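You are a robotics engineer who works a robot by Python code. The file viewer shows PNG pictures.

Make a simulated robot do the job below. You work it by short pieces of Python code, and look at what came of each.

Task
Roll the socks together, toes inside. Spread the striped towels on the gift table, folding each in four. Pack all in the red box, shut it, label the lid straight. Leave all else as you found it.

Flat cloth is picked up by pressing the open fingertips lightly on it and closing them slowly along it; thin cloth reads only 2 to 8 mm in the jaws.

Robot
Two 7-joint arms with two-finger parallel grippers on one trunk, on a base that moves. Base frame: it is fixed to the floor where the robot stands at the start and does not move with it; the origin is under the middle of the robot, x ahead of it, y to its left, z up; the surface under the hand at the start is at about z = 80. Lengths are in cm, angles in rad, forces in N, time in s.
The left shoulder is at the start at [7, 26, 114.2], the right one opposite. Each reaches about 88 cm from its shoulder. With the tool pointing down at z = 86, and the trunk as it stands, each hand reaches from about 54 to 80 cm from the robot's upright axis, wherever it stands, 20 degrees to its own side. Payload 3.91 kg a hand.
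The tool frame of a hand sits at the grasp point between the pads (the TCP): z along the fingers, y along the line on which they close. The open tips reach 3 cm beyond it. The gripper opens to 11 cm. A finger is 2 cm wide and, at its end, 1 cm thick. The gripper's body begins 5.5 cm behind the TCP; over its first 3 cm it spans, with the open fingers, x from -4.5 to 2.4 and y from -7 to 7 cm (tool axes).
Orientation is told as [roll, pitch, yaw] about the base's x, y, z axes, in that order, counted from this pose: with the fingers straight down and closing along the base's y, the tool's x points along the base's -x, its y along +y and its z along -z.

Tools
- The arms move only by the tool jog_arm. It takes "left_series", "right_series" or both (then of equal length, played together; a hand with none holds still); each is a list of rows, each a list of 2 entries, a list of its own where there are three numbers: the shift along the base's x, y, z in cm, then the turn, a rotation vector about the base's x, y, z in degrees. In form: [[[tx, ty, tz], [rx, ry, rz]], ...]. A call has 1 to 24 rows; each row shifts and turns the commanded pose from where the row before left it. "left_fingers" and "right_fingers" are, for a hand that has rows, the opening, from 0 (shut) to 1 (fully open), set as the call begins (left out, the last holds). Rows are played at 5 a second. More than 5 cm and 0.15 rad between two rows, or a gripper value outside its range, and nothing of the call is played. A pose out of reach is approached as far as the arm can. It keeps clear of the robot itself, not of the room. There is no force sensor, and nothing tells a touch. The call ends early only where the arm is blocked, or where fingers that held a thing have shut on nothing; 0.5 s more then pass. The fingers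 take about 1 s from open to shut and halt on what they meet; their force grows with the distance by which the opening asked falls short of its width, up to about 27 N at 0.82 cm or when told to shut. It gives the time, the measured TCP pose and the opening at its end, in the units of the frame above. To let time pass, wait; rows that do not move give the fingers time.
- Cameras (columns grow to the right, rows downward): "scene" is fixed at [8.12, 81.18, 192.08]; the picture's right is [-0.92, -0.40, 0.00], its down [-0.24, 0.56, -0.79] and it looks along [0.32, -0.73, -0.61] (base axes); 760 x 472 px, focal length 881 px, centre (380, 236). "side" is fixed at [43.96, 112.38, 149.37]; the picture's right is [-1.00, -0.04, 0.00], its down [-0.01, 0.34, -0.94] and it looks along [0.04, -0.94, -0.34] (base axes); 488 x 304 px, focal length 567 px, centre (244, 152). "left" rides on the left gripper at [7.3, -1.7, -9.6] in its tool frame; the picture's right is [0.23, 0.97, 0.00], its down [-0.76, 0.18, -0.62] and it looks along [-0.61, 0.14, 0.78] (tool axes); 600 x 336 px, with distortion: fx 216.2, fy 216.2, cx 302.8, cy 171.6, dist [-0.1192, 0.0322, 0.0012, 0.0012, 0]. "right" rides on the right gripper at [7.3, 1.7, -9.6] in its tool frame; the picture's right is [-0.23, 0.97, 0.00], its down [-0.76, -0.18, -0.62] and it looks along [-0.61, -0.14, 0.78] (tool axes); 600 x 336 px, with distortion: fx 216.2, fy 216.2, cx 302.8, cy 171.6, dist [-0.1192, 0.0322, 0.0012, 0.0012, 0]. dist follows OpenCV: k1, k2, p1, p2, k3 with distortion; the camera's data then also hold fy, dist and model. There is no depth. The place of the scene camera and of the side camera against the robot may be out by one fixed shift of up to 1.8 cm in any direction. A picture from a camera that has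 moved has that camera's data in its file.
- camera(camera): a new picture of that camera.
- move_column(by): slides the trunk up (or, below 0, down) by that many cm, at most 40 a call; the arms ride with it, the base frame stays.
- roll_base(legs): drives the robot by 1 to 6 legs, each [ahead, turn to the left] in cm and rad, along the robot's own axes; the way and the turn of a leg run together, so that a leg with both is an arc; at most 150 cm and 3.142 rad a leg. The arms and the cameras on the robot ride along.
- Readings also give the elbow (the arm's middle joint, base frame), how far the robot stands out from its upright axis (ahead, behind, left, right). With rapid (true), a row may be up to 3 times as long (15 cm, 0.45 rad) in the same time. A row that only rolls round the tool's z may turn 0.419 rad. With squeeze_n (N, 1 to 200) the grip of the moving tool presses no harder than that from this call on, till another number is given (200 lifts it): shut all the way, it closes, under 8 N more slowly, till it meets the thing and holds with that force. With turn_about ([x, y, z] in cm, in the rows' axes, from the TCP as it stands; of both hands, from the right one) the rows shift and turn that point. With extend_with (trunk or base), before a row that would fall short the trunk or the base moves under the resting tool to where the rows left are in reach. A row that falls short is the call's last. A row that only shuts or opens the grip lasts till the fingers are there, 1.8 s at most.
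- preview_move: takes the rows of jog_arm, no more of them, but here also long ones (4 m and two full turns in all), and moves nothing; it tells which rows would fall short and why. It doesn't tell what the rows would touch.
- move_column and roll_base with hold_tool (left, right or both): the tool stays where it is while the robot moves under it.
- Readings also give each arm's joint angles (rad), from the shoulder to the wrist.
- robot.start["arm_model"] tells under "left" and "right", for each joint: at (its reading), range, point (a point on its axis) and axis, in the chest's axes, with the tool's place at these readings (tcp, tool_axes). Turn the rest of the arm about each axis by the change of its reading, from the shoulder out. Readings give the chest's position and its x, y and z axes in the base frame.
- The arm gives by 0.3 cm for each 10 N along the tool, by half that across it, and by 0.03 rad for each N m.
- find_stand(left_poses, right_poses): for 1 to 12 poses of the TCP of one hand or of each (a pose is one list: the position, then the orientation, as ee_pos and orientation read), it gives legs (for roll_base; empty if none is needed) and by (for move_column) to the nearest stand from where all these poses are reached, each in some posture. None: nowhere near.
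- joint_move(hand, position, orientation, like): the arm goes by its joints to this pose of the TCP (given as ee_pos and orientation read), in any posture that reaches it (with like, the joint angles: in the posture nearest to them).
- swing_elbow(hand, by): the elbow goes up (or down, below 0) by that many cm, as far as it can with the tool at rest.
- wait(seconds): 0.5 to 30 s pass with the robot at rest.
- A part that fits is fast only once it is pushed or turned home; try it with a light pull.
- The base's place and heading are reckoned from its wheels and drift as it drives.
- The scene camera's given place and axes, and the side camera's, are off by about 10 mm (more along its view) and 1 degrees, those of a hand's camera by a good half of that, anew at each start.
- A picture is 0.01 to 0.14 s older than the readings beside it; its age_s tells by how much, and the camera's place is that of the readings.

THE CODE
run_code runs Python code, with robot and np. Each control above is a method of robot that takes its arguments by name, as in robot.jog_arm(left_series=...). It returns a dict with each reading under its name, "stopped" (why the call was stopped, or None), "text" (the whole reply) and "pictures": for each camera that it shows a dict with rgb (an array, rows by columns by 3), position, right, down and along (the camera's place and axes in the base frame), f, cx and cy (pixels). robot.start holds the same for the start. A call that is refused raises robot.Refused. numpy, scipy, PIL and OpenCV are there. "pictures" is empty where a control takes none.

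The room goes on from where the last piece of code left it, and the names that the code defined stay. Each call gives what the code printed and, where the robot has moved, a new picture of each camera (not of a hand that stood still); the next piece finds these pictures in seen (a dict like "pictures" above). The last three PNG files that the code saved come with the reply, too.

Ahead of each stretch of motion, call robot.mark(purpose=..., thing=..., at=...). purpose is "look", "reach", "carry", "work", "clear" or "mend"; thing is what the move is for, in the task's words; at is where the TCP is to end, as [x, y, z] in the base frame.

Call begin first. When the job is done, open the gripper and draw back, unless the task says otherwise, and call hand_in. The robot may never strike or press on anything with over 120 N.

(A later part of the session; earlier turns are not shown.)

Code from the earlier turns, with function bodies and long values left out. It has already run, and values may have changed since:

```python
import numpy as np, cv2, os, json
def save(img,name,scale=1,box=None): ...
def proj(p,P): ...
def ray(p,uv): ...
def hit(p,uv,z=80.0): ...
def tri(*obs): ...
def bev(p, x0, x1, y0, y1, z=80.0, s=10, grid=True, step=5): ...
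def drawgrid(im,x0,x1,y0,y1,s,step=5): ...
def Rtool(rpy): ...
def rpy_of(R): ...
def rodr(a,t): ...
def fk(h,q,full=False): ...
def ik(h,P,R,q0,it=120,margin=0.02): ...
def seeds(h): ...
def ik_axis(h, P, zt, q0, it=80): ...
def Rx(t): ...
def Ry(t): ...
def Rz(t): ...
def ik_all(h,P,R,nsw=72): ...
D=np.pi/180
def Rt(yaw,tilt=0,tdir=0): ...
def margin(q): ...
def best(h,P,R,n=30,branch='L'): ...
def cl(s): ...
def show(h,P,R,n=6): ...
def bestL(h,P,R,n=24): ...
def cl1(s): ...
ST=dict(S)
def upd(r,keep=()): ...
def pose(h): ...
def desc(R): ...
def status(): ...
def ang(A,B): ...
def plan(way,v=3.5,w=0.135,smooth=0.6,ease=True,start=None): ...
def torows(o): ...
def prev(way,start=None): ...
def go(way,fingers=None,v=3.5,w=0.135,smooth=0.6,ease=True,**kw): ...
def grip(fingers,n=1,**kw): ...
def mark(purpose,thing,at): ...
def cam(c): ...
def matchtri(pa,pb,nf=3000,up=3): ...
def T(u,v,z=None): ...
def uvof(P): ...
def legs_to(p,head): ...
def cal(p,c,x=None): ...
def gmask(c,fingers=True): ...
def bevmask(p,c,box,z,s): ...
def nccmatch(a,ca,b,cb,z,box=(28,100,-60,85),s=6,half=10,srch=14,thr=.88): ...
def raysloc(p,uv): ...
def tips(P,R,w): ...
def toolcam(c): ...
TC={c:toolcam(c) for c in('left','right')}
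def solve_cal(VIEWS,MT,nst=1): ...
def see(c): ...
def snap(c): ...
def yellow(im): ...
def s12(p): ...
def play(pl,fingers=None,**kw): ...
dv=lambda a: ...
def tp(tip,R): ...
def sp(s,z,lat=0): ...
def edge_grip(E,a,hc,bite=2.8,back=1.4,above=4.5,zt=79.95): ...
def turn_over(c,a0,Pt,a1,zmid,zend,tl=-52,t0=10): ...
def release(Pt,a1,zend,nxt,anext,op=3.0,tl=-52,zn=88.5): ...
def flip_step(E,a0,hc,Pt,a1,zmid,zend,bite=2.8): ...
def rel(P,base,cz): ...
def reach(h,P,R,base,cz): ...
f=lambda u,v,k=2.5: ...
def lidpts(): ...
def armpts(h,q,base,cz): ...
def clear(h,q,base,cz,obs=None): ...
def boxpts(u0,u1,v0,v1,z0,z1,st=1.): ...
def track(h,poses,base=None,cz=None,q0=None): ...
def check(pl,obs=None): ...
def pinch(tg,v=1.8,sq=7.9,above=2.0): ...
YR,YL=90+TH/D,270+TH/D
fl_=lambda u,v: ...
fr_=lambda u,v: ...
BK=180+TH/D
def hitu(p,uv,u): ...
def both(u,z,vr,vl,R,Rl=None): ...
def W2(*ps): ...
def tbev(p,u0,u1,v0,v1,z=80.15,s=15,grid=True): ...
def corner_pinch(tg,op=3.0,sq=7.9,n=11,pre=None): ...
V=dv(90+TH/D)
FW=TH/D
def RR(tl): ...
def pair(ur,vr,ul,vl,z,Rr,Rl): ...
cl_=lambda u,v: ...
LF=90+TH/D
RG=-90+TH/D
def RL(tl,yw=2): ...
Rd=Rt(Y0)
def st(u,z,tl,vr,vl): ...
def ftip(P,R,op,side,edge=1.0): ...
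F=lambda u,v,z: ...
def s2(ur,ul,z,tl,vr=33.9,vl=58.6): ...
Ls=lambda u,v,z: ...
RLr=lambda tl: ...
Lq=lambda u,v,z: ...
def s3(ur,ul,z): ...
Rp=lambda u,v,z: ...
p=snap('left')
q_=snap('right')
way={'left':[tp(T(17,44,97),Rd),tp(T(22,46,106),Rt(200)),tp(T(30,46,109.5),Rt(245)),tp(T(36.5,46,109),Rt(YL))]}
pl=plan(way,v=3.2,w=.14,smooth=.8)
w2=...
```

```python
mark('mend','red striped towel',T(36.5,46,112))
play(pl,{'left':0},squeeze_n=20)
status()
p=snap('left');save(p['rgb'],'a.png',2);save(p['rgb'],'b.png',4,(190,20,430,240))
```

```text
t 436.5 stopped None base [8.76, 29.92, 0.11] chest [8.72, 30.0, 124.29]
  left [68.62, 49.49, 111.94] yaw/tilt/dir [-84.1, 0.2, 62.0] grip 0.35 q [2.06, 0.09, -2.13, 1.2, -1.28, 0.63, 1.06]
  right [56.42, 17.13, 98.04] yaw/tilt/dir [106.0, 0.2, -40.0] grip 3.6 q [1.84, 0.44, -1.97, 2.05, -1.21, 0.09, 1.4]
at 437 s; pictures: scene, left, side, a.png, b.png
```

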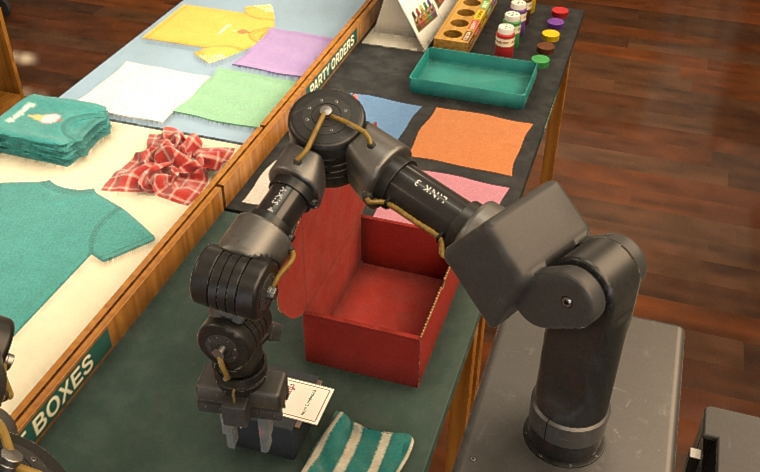

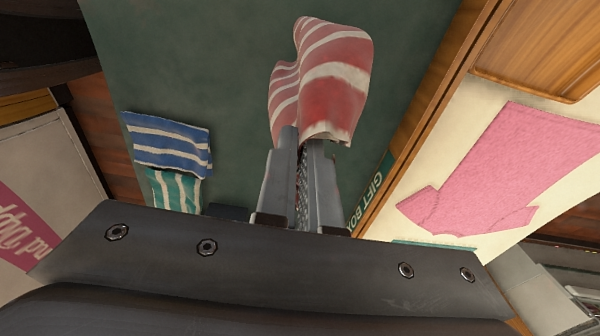

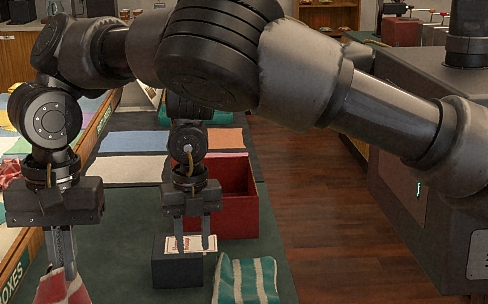

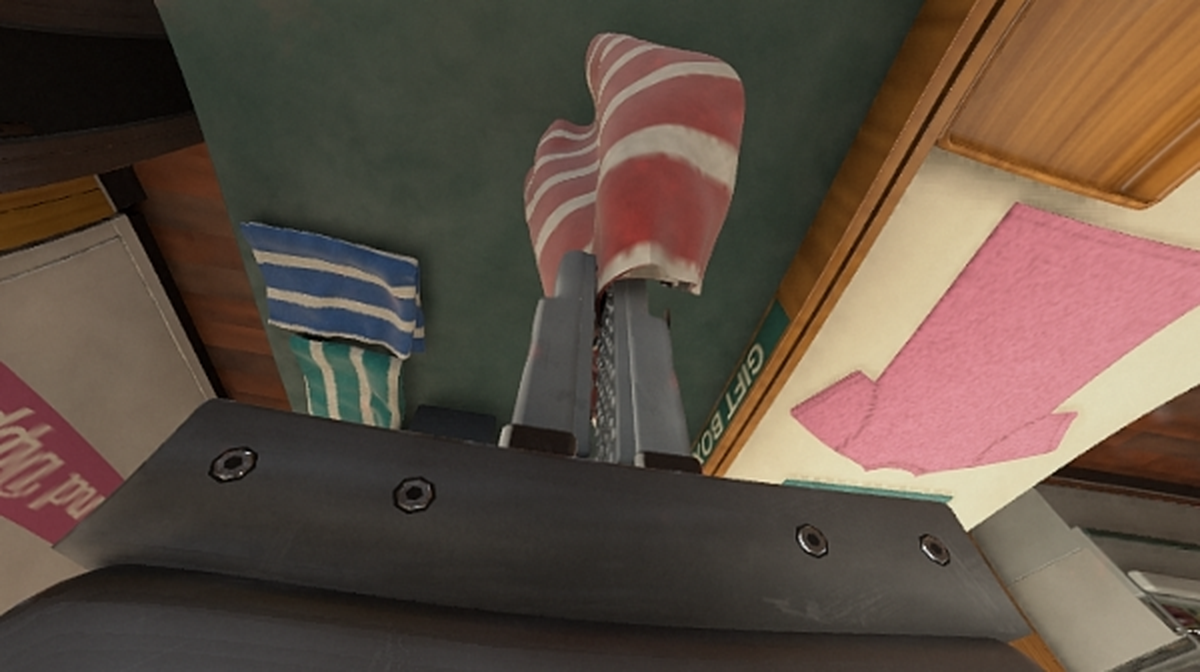

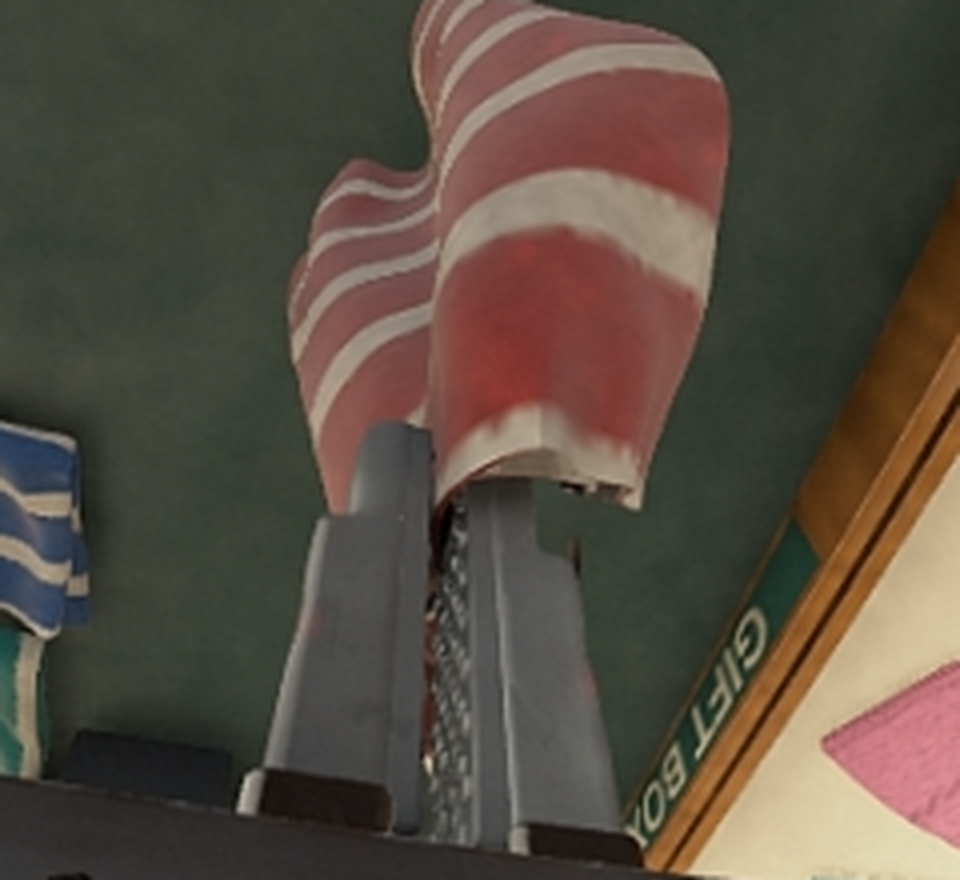

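```python
s_=snap('side');save(s_['rgb'],'a.png',7,(0,190,140,304))
p=snap('left')
for uv in [(278,60),(302,17),(263,92),(295,62)]:
    print(uv,[uvof(hit(p,uv,z)).round(1).tolist() for z in (82,84,86)])
```

```text
(278, 60) [[32.7, 45.2, 82.0], [32.8, 45.6, 84.0], [32.9, 46.0, 86.0]]
(302, 17) [[35.2, 52.2, 82.0], [35.2, 52.2, 84.0], [35.2, 52.2, 86.0]]
(263, 92) [[30.9, 39.2, 82.0], [31.1, 39.9, 84.0], [31.3, 40.6, 86.0]]
(295, 62) [[35.5, 45.4, 82.0], [35.5, 45.8, 84.0], [35.5, 46.2, 86.0]]
at 440 s; pictures: a.png
```

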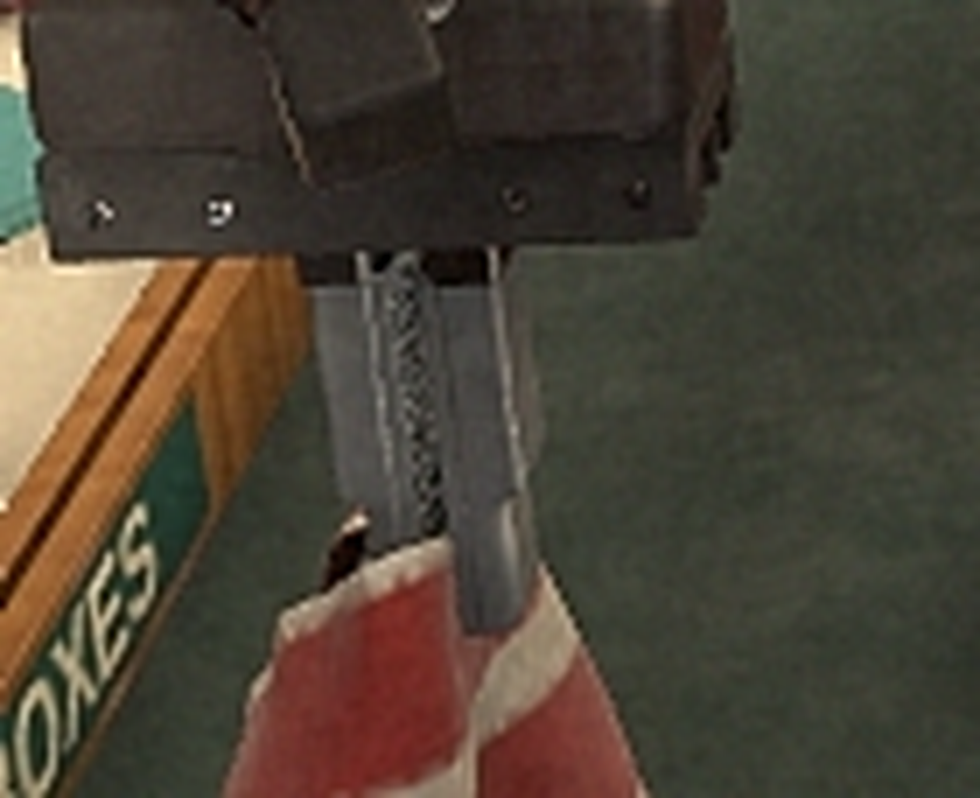

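```python
mark('mend','red striped towel',T(6,46,85))
w2={'left':[tp(T(30,46,105.5),Rt(YL)),tp(T(19,46,94.5),Rt(YL,8,FW)),tp(T(11,46,86),Rt(YL,15,FW)),tp(T(6.5,46,82.5),Rt(YL,18,FW))]}
go(w2,fingers={'left':0},v=[3.0,3.0,2.8,2.0],smooth=.8)
status()
p=snap('left');save(p['rgb'],'a.png',2);save(tbev(p,-5,45,20,70,80.3,14),'b.png',1)
```

```text
t 443.1 stopped None base [8.76, 29.92, 0.11] chest [8.7, 29.95, 124.18]
  left [37.83, 46.2, 85.36] yaw/tilt/dir [-84.2, 17.8, 7.0] grip 0.35 q [1.58, -0.22, -2.4, 2.46, -1.31, -0.77, 2.69]
  right [56.41, 17.08, 98.06] yaw/tilt/dir [106.0, 0.2, -29.0] grip 3.6 q [1.84, 0.44, -1.97, 2.05, -1.22, 0.09, 1.4]
at 443 s; pictures: scene, left, side, a.png, b.png
```

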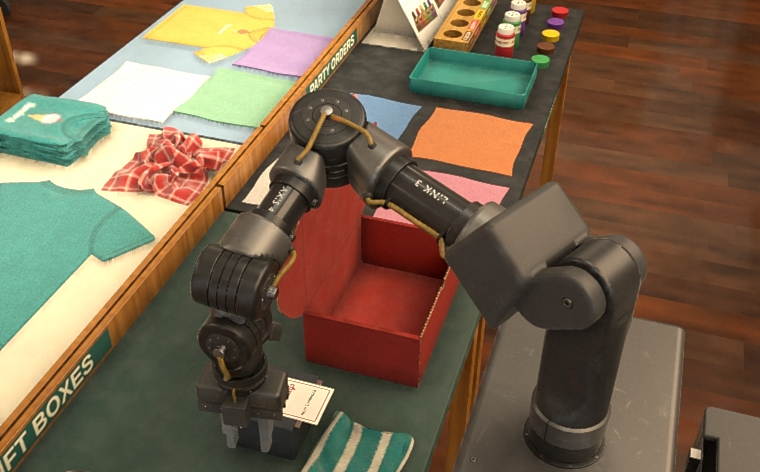

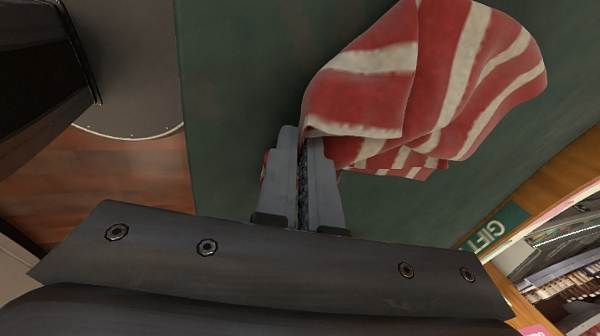

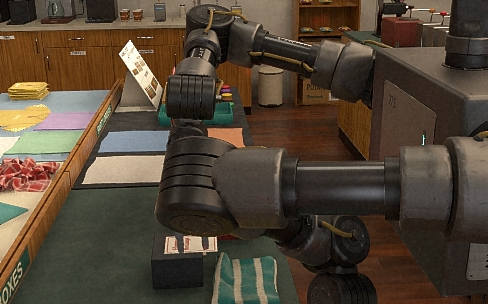

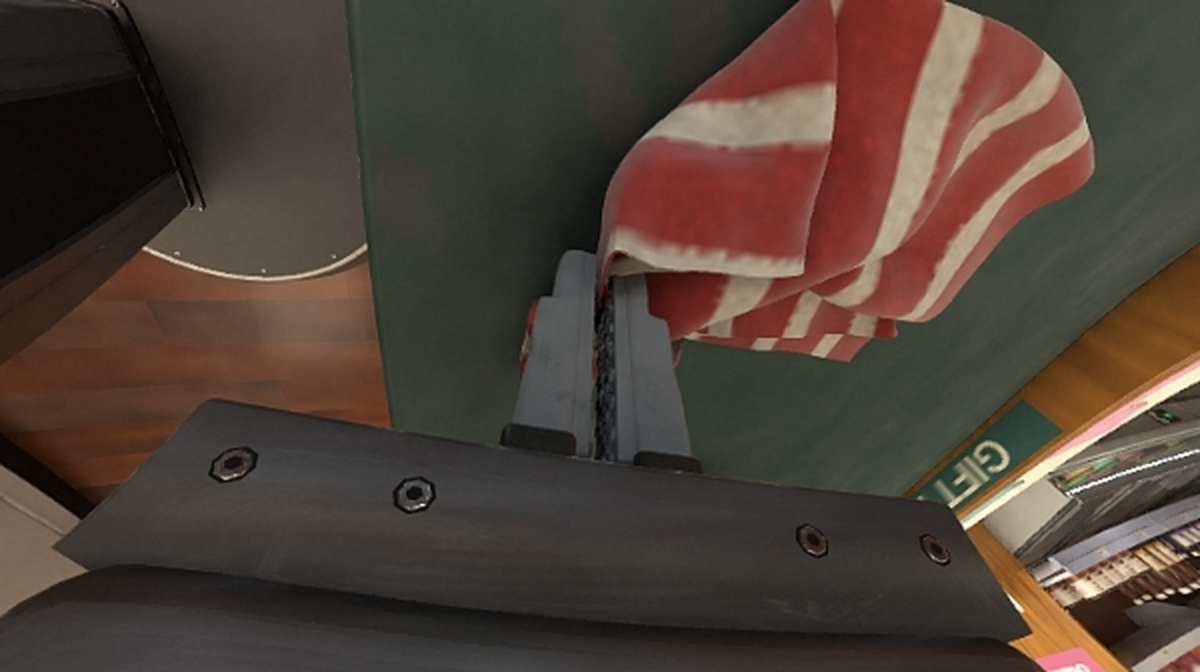

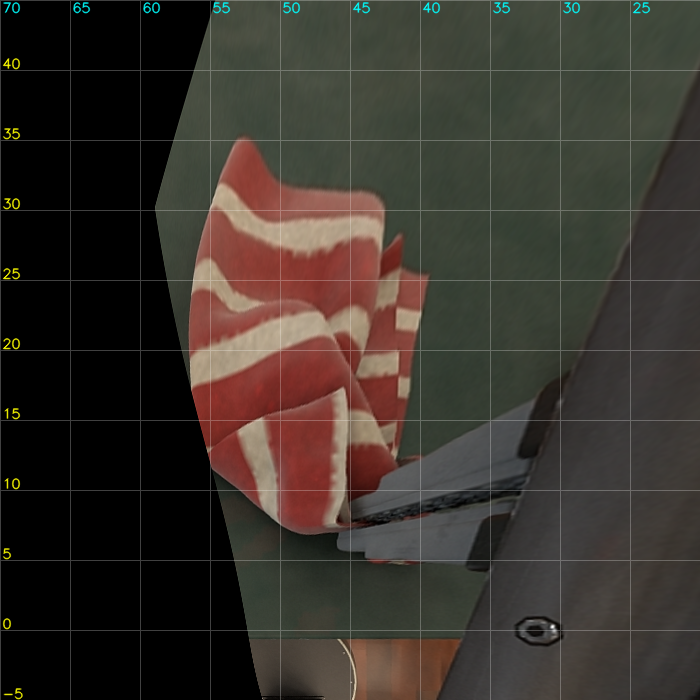

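```python
pts_=[T(u_,v_,80.5) for u_,v_ in [(3,37),(3,55),(33,37),(33,55),(18,46)]]
for tip,yw_ in [((27,38,96),150),((25,38,97),170),((22,36,98),186),((24,40,97),130),((22,40,97),110)]:
    P_,R_=tp(T(*tip),Rt(yw_))
    try: print(tip,yw_,[np.round(see('right',P_,R_,X_)).tolist() for X_ in pts_])
    except Exception as e: print(e)
```

```text
see() takes 1 positional argument but 4 were given
see() takes 1 positional argument but 4 were given
see() takes 1 positional argument but 4 were given
see() takes 1 positional argument but 4 were given
see() takes 1 positional argument but 4 were given
at 443 s; pictures: none, as the robot has not moved
```

```python
def vcam(h,P,R):
    q=dict(TC[h]);q['position']=P+R@TC[h]['position']
    for k in('right','down','along'):q[k]=R@TC[h][k]
    return q
print(TC.keys())
for tip,yw_ in [((27,38,96),150),((25,38,97),170),((22,36,98),186),((24,40,97),130),((22,40,97),110),((24,40,100),140)]:
    P_,R_=tp(T(*tip),Rt(yw_));q=vcam('right',P_,R_)
    print(tip,yw_,[np.round(proj(q,X_)).ravel().tolist() for X_ in pts_],reach('right',P_,R_,ST['robot x, y, heading'],124.3))
```

```text
dict_keys(['left', 'right'])
(27, 38, 96) 150 [[413.0, 172.0], [337.0, 223.0], [270.0, 40.0], [202.0, 142.0], [313.0, 157.0]] 0.21
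(25, 38, 97) 170 [[366.0, 185.0], [283.0, 216.0], [277.0, 12.0], [169.0, 92.0], [280.0, 144.0]] 0.23
(22, 36, 98) 186 [[321.0, 181.0], [232.0, 197.0], [272.0, -19.0], [136.0, 30.0], [245.0, 119.0]] 0.3
(24, 40, 97) 130 [[442.0, 114.0], [377.0, 196.0], [241.0, 28.0], [218.0, 149.0], [326.0, 131.0]] 0.19
(22, 40, 97) 110 [[451.0, 61.0], [410.0, 170.0], [216.0, 54.0], [238.0, 168.0], [330.0, 121.0]] 0.2
(24, 40, 100) 140 [[420.0, 126.0], [353.0, 193.0], [254.0, 15.0], [211.0, 126.0], [316.0, 125.0]] 0.2
at 443 s; pictures: none, as the robot has not moved
```

```python
way={'right':[tp(T(24,28,97),Rt(116)),tp(T(25,39,96.5),Rt(126))]}
if 'every row' in prev(way):
    mark('mend','red striped towel',T(25,39,99.5))
    go(way,v=4)
    q_=snap('right');save(q_['rgb'],'a.png',3,(150,0,520,260));save(tbev(q_,-5,45,25,65,80.5,16),'b.png',1)
```

```text
preview: every row is in reach
at 445 s; pictures: scene, right, side, a.png, b.png
```

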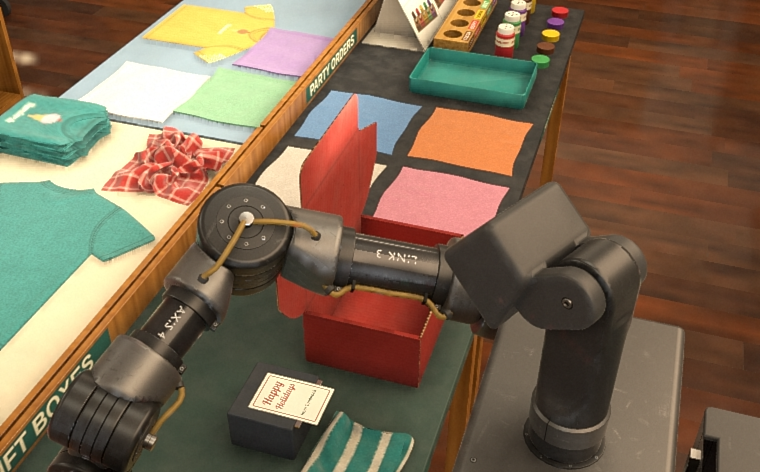

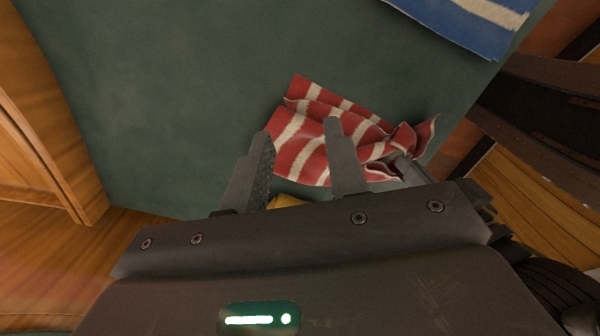

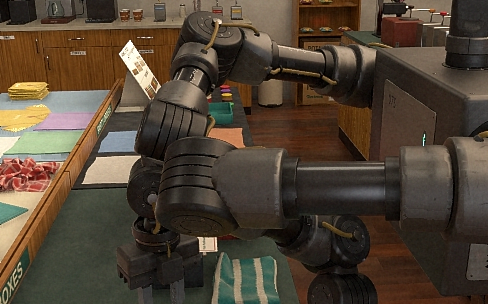

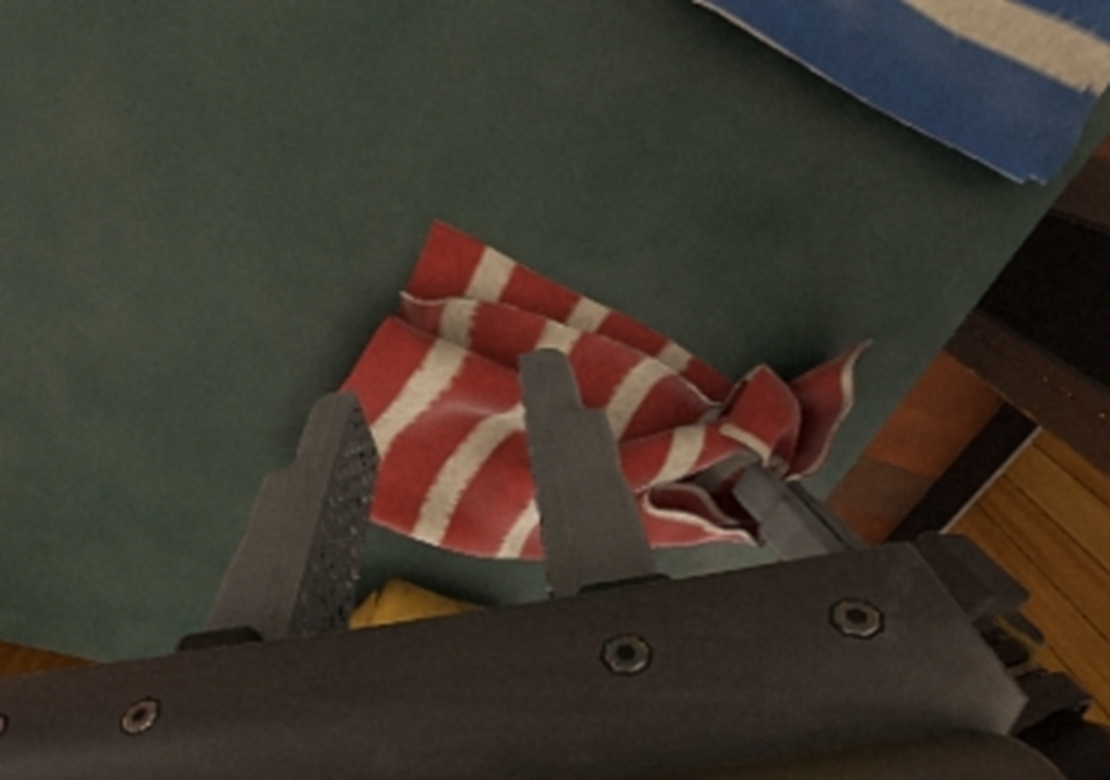

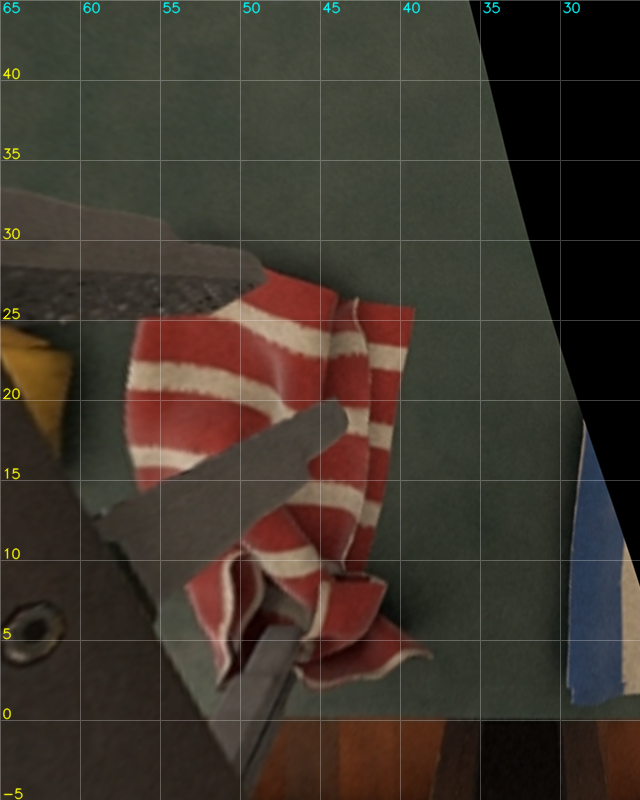

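```python
p=snap('left');q_=snap('right')
save(p['rgb'],'a.png',5,(320,0,560,200));save(q_['rgb'],'b.png',6,(250,55,450,205))
for nm,a,b in [('lower',(425,180.5),(295.7,73.3)),('upper',(448,168),(284,97.7)),('crest',(465,160),(280.7,105))]:
    X_=tri((p,a),(q_,b));print(nm,X_ if not isinstance(X_,tuple) else (uvof(X_[0]).round(1),X_[1:]))
```

```text
lower (array([25.6, 39.2, 80.2]), (array([0.07, 0.07]),))
upper (array([26.2, 42.3, 81.4]), (array([0.07, 0.07]),))
crest (array([26.6, 43.7, 81.9]), (array([0.4, 0.4]),))
at 445 s; pictures: a.png, b.png
```

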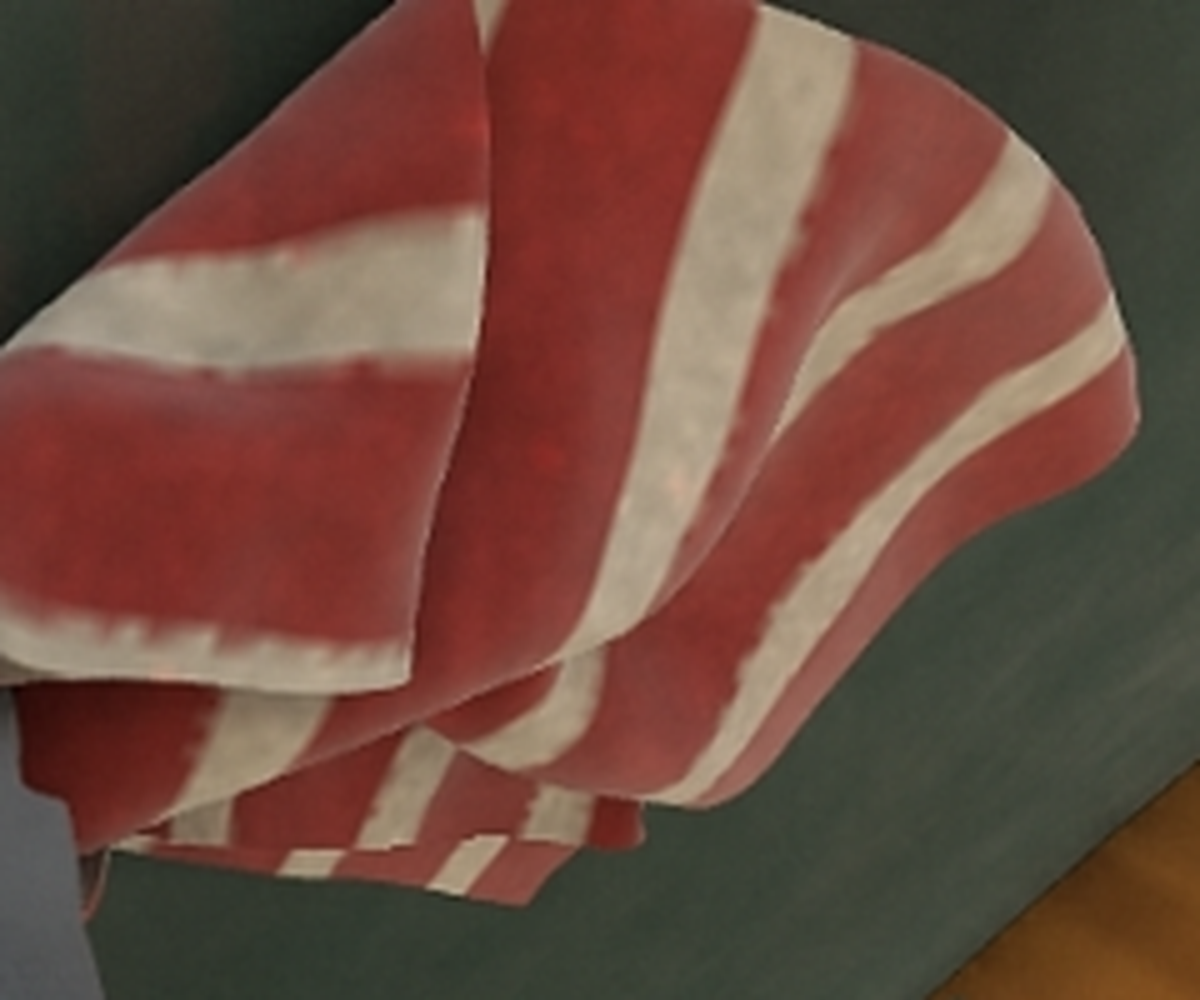

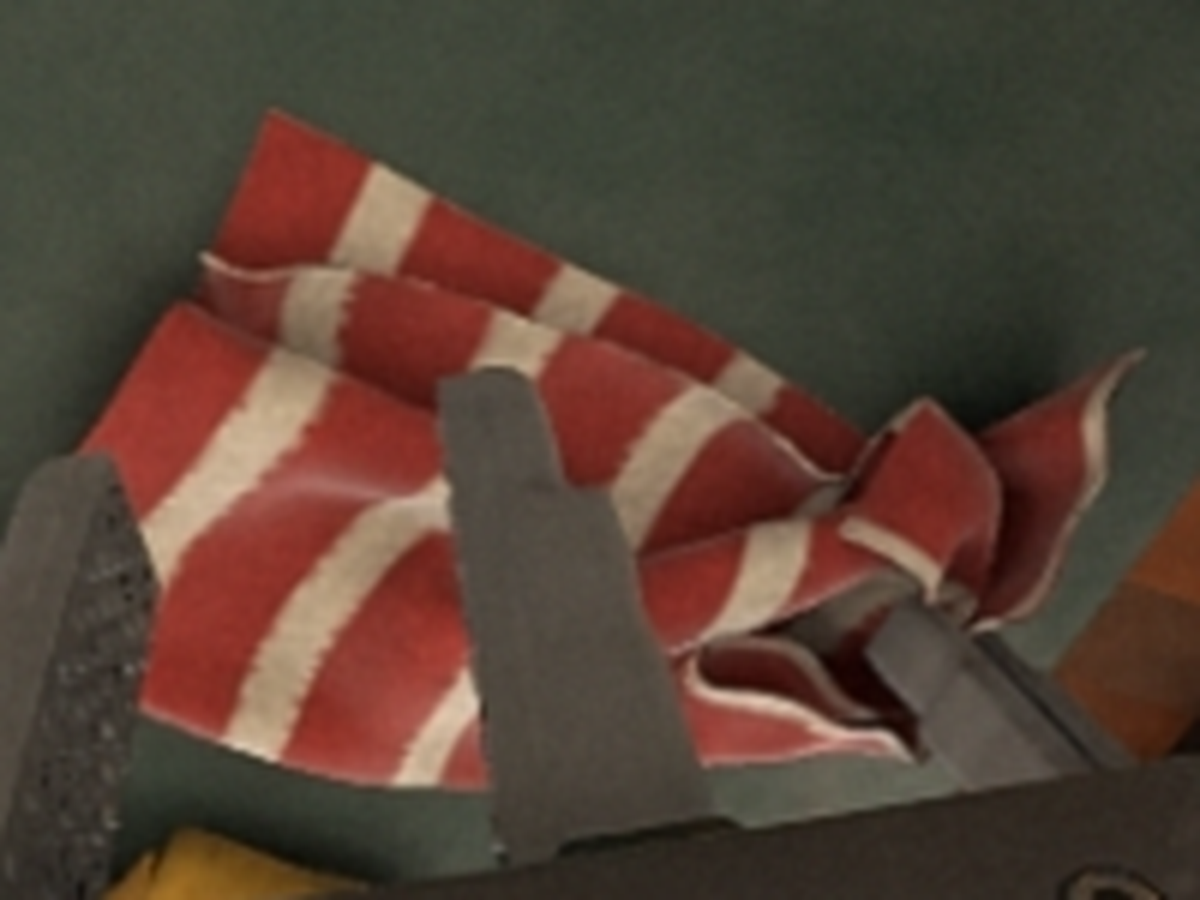

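```python
Rr_=Rt(YR-10,3.5,BK-10)
grip({'left':3.0},n=3)
way={'left':[tp(T(5.5,46.3,86.5),Rt(YL,15,FW)),tp(T(12,54,92),Rt(YL-5,8,FW)),tp(T(28,59,90),Rt(YL-15))],
     'right':[tp(T(25,39.5,95),Rt(118)),tp(T(25.2,40.5,91.5),Rt(102)),tp(T(25.2,42.3,85.5),Rr_)]}
if 'every row' in prev(way):
    mark('mend','red striped towel',T(28,59,93))
    go(way,fingers={'left':4.2,'right':4.0},v=[2.5,3.8,3.8],smooth=.7)
    status()
    p=snap('left');q_=snap('right');save(p['rgb'],'a.png',2);save(q_['rgb'],'b.png',2)
    save(np.hstack([tbev(p,-5,40,30,65,80.5,16),tbev(q_,-5,40,30,65,80.5,16)]),'c.png',1)
```

```text
preview: left hand would fall short: row 1, 2 (row 1: the arm would meet the other arm; short by 2.2 cm and 0.035 rad; another posture of the arm reaches the last pose; with extend_with the robot looks for a place from which the rows are in reach)
right hand would fall short: row 1 (row 1: the arm would meet the other arm; short by 0.9 cm and 0.087 rad; another posture of the arm reaches the last pose; with extend_with the robot looks for a place from which the rows are in reach)
at 451 s; pictures: scene, left, side
```

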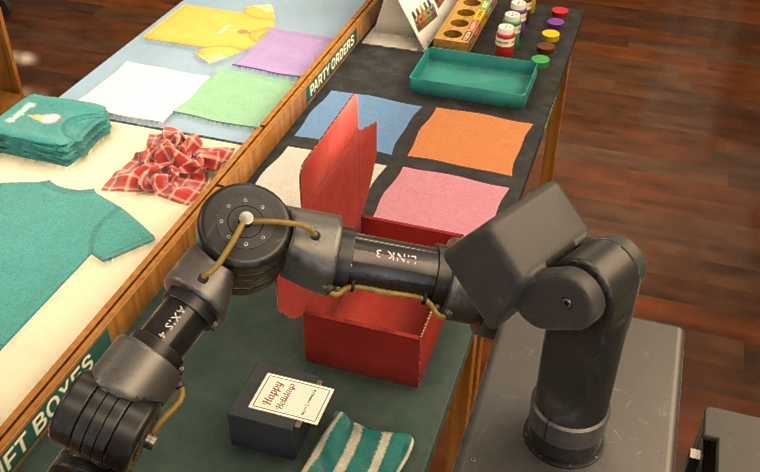

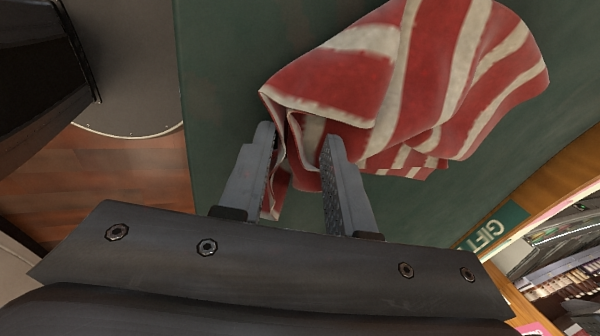

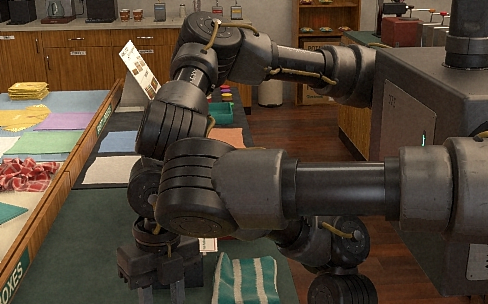

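```python
print({k:v for k,v in ST.items() if 'elbow' in k})
print(uvof(ST['left_elbow']) if 'left_elbow' in ST else None)
way={'left':[tp(T(5.8,47.5,86),Rt(YL,15,FW)),tp(T(9,56,90),Rt(YL-5,10,FW)),tp(T(28,60,90),Rt(YL-15))],
     'right':[tp(T(25,39,93),Rt(118)),tp(T(25.2,39.5,90),Rt(102)),tp(T(25.2,42.3,85.5),Rr_)]}
prev(way)
def lean(R,deg,d):
    ax=np.array([np.sin(d*D),-np.cos(d*D),0]);return rodr(ax,deg*D)@R
for sep in (17,15,13,11):
  for ln in (0,8):
    w={'left':way['left']+[tp(T(28,42.3+sep,82),lean(Rt(YL),ln,RG))],'right':way['right']+[tp(T(26,42.3,82),lean(Rt(YR),ln,LF))]}
    print(sep,ln,end=' ');prev(w)
```

```text
{'left_elbow': [50.3, 50.6, 122.0], 'right_elbow': [52.5, 19.0, 133.3]}
[ 18.3072088   48.95968319 122.        ]
preview: left hand would fall short: row 1, 2 (row 1: the arm would meet the other arm; short by 2.1 cm and 0.035 rad; another posture of the arm reaches the last pose; with extend_with the robot looks for a place from which the rows are in reach)
17 0 preview: left hand would fall short: row 1, 2 (row 1: the arm would meet the other arm; short by 2.1 cm and 0.035 rad; another posture of the arm reaches the last pose; with extend_with the robot looks for a place from which the rows are in reach)
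17 8 preview: left hand would fall short: row 1, 2 (row 1: the arm would meet the other arm; short by 2.1 cm and 0.035 rad; another posture of the arm reaches the last pose; with extend_with the robot looks for a place from which the rows are in reach)
15 0 preview: left hand would fall short: row 1, 2 (row 1: the arm would meet the other arm; short by 2.1 cm and 0.035 rad; another posture of the arm reaches the last pose; with extend_with the robot looks for a place from which the rows are in reach)
15 8 preview: left hand would fall short: row 1, 2 (row 1: the arm would meet the other arm; short by 2.1 cm and 0.035 rad; another posture of the arm reaches the last pose; with extend_with the robot looks for a place from which the rows are in reach)
13 0 preview: left hand would fall short: row 1, 2 (row 1: the arm would meet the other arm; short by 2.1 cm and 0.035 rad; another posture of the arm reaches the last pose; with extend_with the robot looks for a place from which the rows are in reach)
13 8 preview: left hand would fall short: row 1, 2 (row 1: the arm would meet the other arm; short by 2.1 cm and 0.035 rad; another posture of the arm reaches the last pose; with extend_with the robot looks for a place from which the rows are in reach)
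11 0 preview: left hand would fall short: row 1, 2 (row 1: the arm would meet the other arm; short by 2.1 cm and 0.035 rad; another posture of the arm reaches the last pose; with extend_with the robot looks for a place from which the rows are in reach)
11 8 preview: left hand would fall short: row 1, 2 (row 1: the arm would meet the other arm; short by 2.1 cm and 0.035 rad; another posture of the arm reaches the last pose; with extend_with the robot looks for a place from which the rows are in reach)
at 451 s; pictures: scene, side
```

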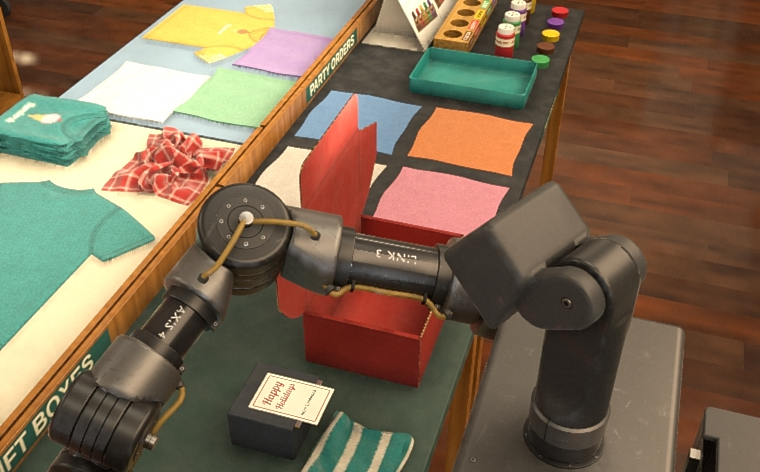

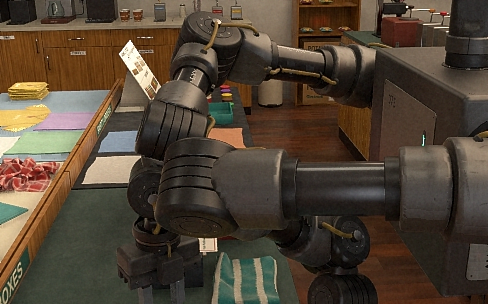

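```python
for vr_ in (37,35,33):
    way={'left':[tp(T(5.8,47.5,86),Rt(YL,15,FW)),tp(T(9,56,90),Rt(YL-5,10,FW)),tp(T(28,60,90),Rt(YL-15))],
     'right':[tp(T(26,vr_,94),Rt(118)),tp(T(25.5,vr_+1,90),Rt(102)),tp(T(25.2,42.3,85.5),Rr_)]}
    print(vr_,end=' ')
    if 'every row' in prev(way): break
for sep in (17,15,13,11):
  for ln in (0,8):
    w={'left':way['left']+[tp(T(28,42.3+sep,82),lean(Rt(YL),ln,RG))],'right':way['right']+[tp(T(26,42.3,82),lean(Rt(YR),ln,LF))]}
    print(sep,ln,end=' ');prev(w)
```

```text
37 preview: left hand would fall short: row 1, 2 (row 1: the arm would meet the other arm; short by 2.1 cm and 0.035 rad; another posture of the arm reaches the last pose; with extend_with the robot looks for a place from which the rows are in reach)
35 preview: left hand would fall short: row 1, 2 (row 1: joint 3, 4 at its end (1 is at the shoulder); short by 1.5 cm and 0.017 rad; another posture of the arm reaches the last pose; with extend_with the robot looks for a place from which the rows are in reach)
33 preview: left hand would fall short: row 1, 2 (row 1: joint 3, 4 at its end (1 is at the shoulder); short by 1.5 cm and 0.017 rad; another posture of the arm reaches the last pose; with extend_with the robot looks for a place from which the rows are in reach)
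17 0 preview: left hand would fall short: row 1, 2 (row 1: joint 3, 4 at its end (1 is at the shoulder); short by 1.5 cm and 0.017 rad; another posture of the arm reaches the last pose; with extend_with the robot looks for a place from which the rows are in reach)
17 8 preview: left hand would fall short: row 1, 2 (row 1: joint 3, 4 at its end (1 is at the shoulder); short by 1.5 cm and 0.017 rad; another posture of the arm reaches the last pose; with extend_with the robot looks for a place from which the rows are in reach)
15 0 preview: left hand would fall short: row 1, 2 (row 1: joint 3, 4 at its end (1 is at the shoulder); short by 1.5 cm and 0.017 rad; another posture of the arm reaches the last pose; with extend_with the robot looks for a place from which the rows are in reach)
15 8 preview: left hand would fall short: row 1, 2 (row 1: joint 3, 4 at its end (1 is at the shoulder); short by 1.5 cm and 0.017 rad; another posture of the arm reaches the last pose; with extend_with the robot looks for a place from which the rows are in reach)
13 0 preview: left hand would fall short: row 1, 2 (row 1: joint 3, 4 at its end (1 is at the shoulder); short by 1.5 cm and 0.017 rad; another posture of the arm reaches the last pose; with extend_with the robot looks for a place from which the rows are in reach)
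13 8 preview: left hand would fall short: row 1, 2 (row 1: joint 3, 4 at its end (1 is at the shoulder); short by 1.5 cm and 0.017 rad; another posture of the arm reaches the last pose; with extend_with the robot looks for a place from which the rows are in reach)
11 0 preview: left hand would fall short: row 1, 2 (row 1: joint 3, 4 at its end (1 is at the shoulder); short by 1.5 cm and 0.017 rad; another posture of the arm reaches the last pose; with extend_with the robot looks for a place from which the rows are in reach)
11 8 preview: left hand would fall short: row 1, 2 (row 1: joint 3, 4 at its end (1 is at the shoulder); short by 1.5 cm and 0.017 rad; another posture of the arm reaches the last pose; with extend_with the robot looks for a place from which the rows are in reach)
at 451 s; pictures: scene, side
```

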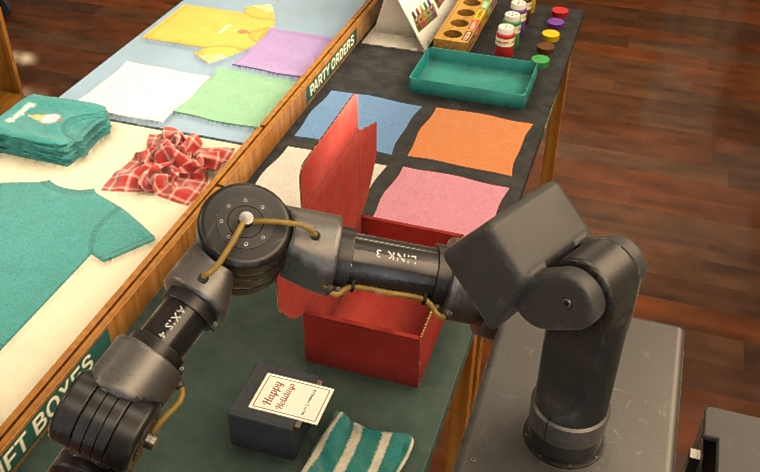

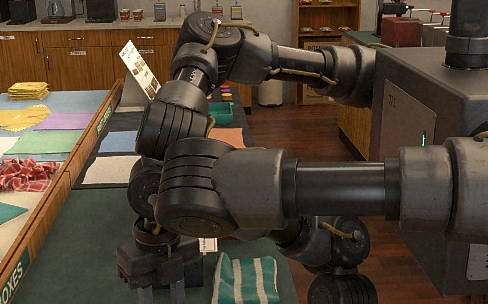

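```python
way={'left':[tp(T(6.8,46.5,86),Rt(YL,9,FW)),tp(T(13,54,90),Rt(YL-5)),tp(T(28,60,90),Rt(YL-15))],
     'right':[tp(T(26,35,94),Rt(118)),tp(T(25.5,36,90),Rt(102)),tp(T(25.2,42.3,85.5),Rr_)]}
prev(way)
for sep in (17,15,13,11):
  for ln in (0,8):
    w={'left':way['left']+[tp(T(28,42.3+sep,82),lean(Rt(YL),ln,RG))],'right':way['right']+[tp(T(26,42.3,82),lean(Rt(YR),ln,LF))]}
    print(sep,ln,end=' ');prev(w)
```

```text
preview: every row is in reach
17 0 preview: every row is in reach
17 8 preview: every row is in reach
15 0 preview: every row is in reach
15 8 preview: every row is in reach
13 0 preview: every row is in reach
13 8 preview: every row is in reach
11 0 preview: every row is in reach
11 8 preview: every row is in reach
at 451 s; pictures: scene, side
```

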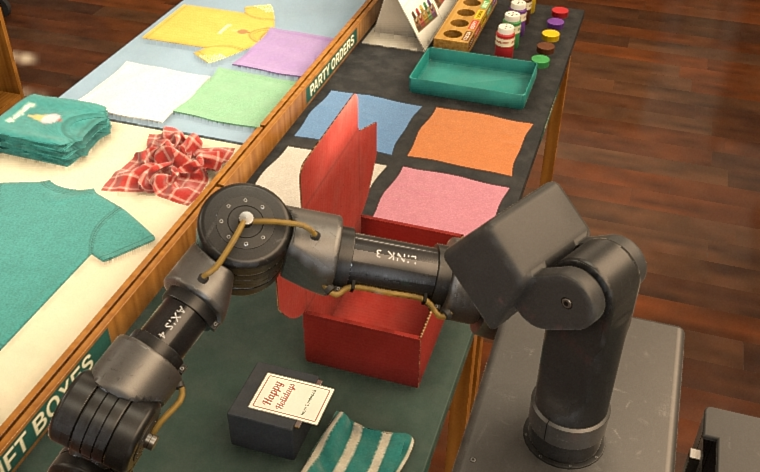

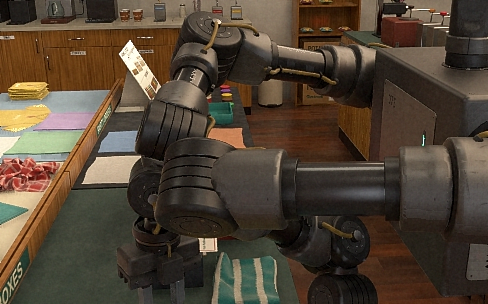

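```python
way['left'][-1]=tp(T(29,56,89),Rt(YL-10))
if 'every row' in prev(way):
    mark('mend','red striped towel',T(29,56,92))
    go(way,fingers={'left':4.2,'right':4.0},v=[2.5,3.8,3.8],smooth=.7)
    status()
    p=snap('left');q_=snap('right');save(p['rgb'],'a.png',2);save(q_['rgb'],'b.png',2)
    save(np.hstack([tbev(p,-5,40,30,65,80.5,16),tbev(q_,-5,40,30,65,80.5,16)]),'c.png',1)
```

```text
preview: every row is in reach
t 453.5 stopped None base [8.76, 29.92, 0.11] chest [8.7, 29.99, 124.21]
  left [60.13, 58.65, 92.03] yaw/tilt/dir [-94.1, 0.1, 86.0] grip 4.26 q [1.79, 0.43, -2.2, 1.68, -1.02, 0.14, 1.05]
  right [57.85, 44.73, 88.54] yaw/tilt/dir [86.0, 3.5, 179.0] grip 4.0 q [1.56, -0.33, -1.99, 1.04, -1.2, 0.26, 1.58]
at 454 s; pictures: scene, right, left, side, a.png, b.png, c.png
```

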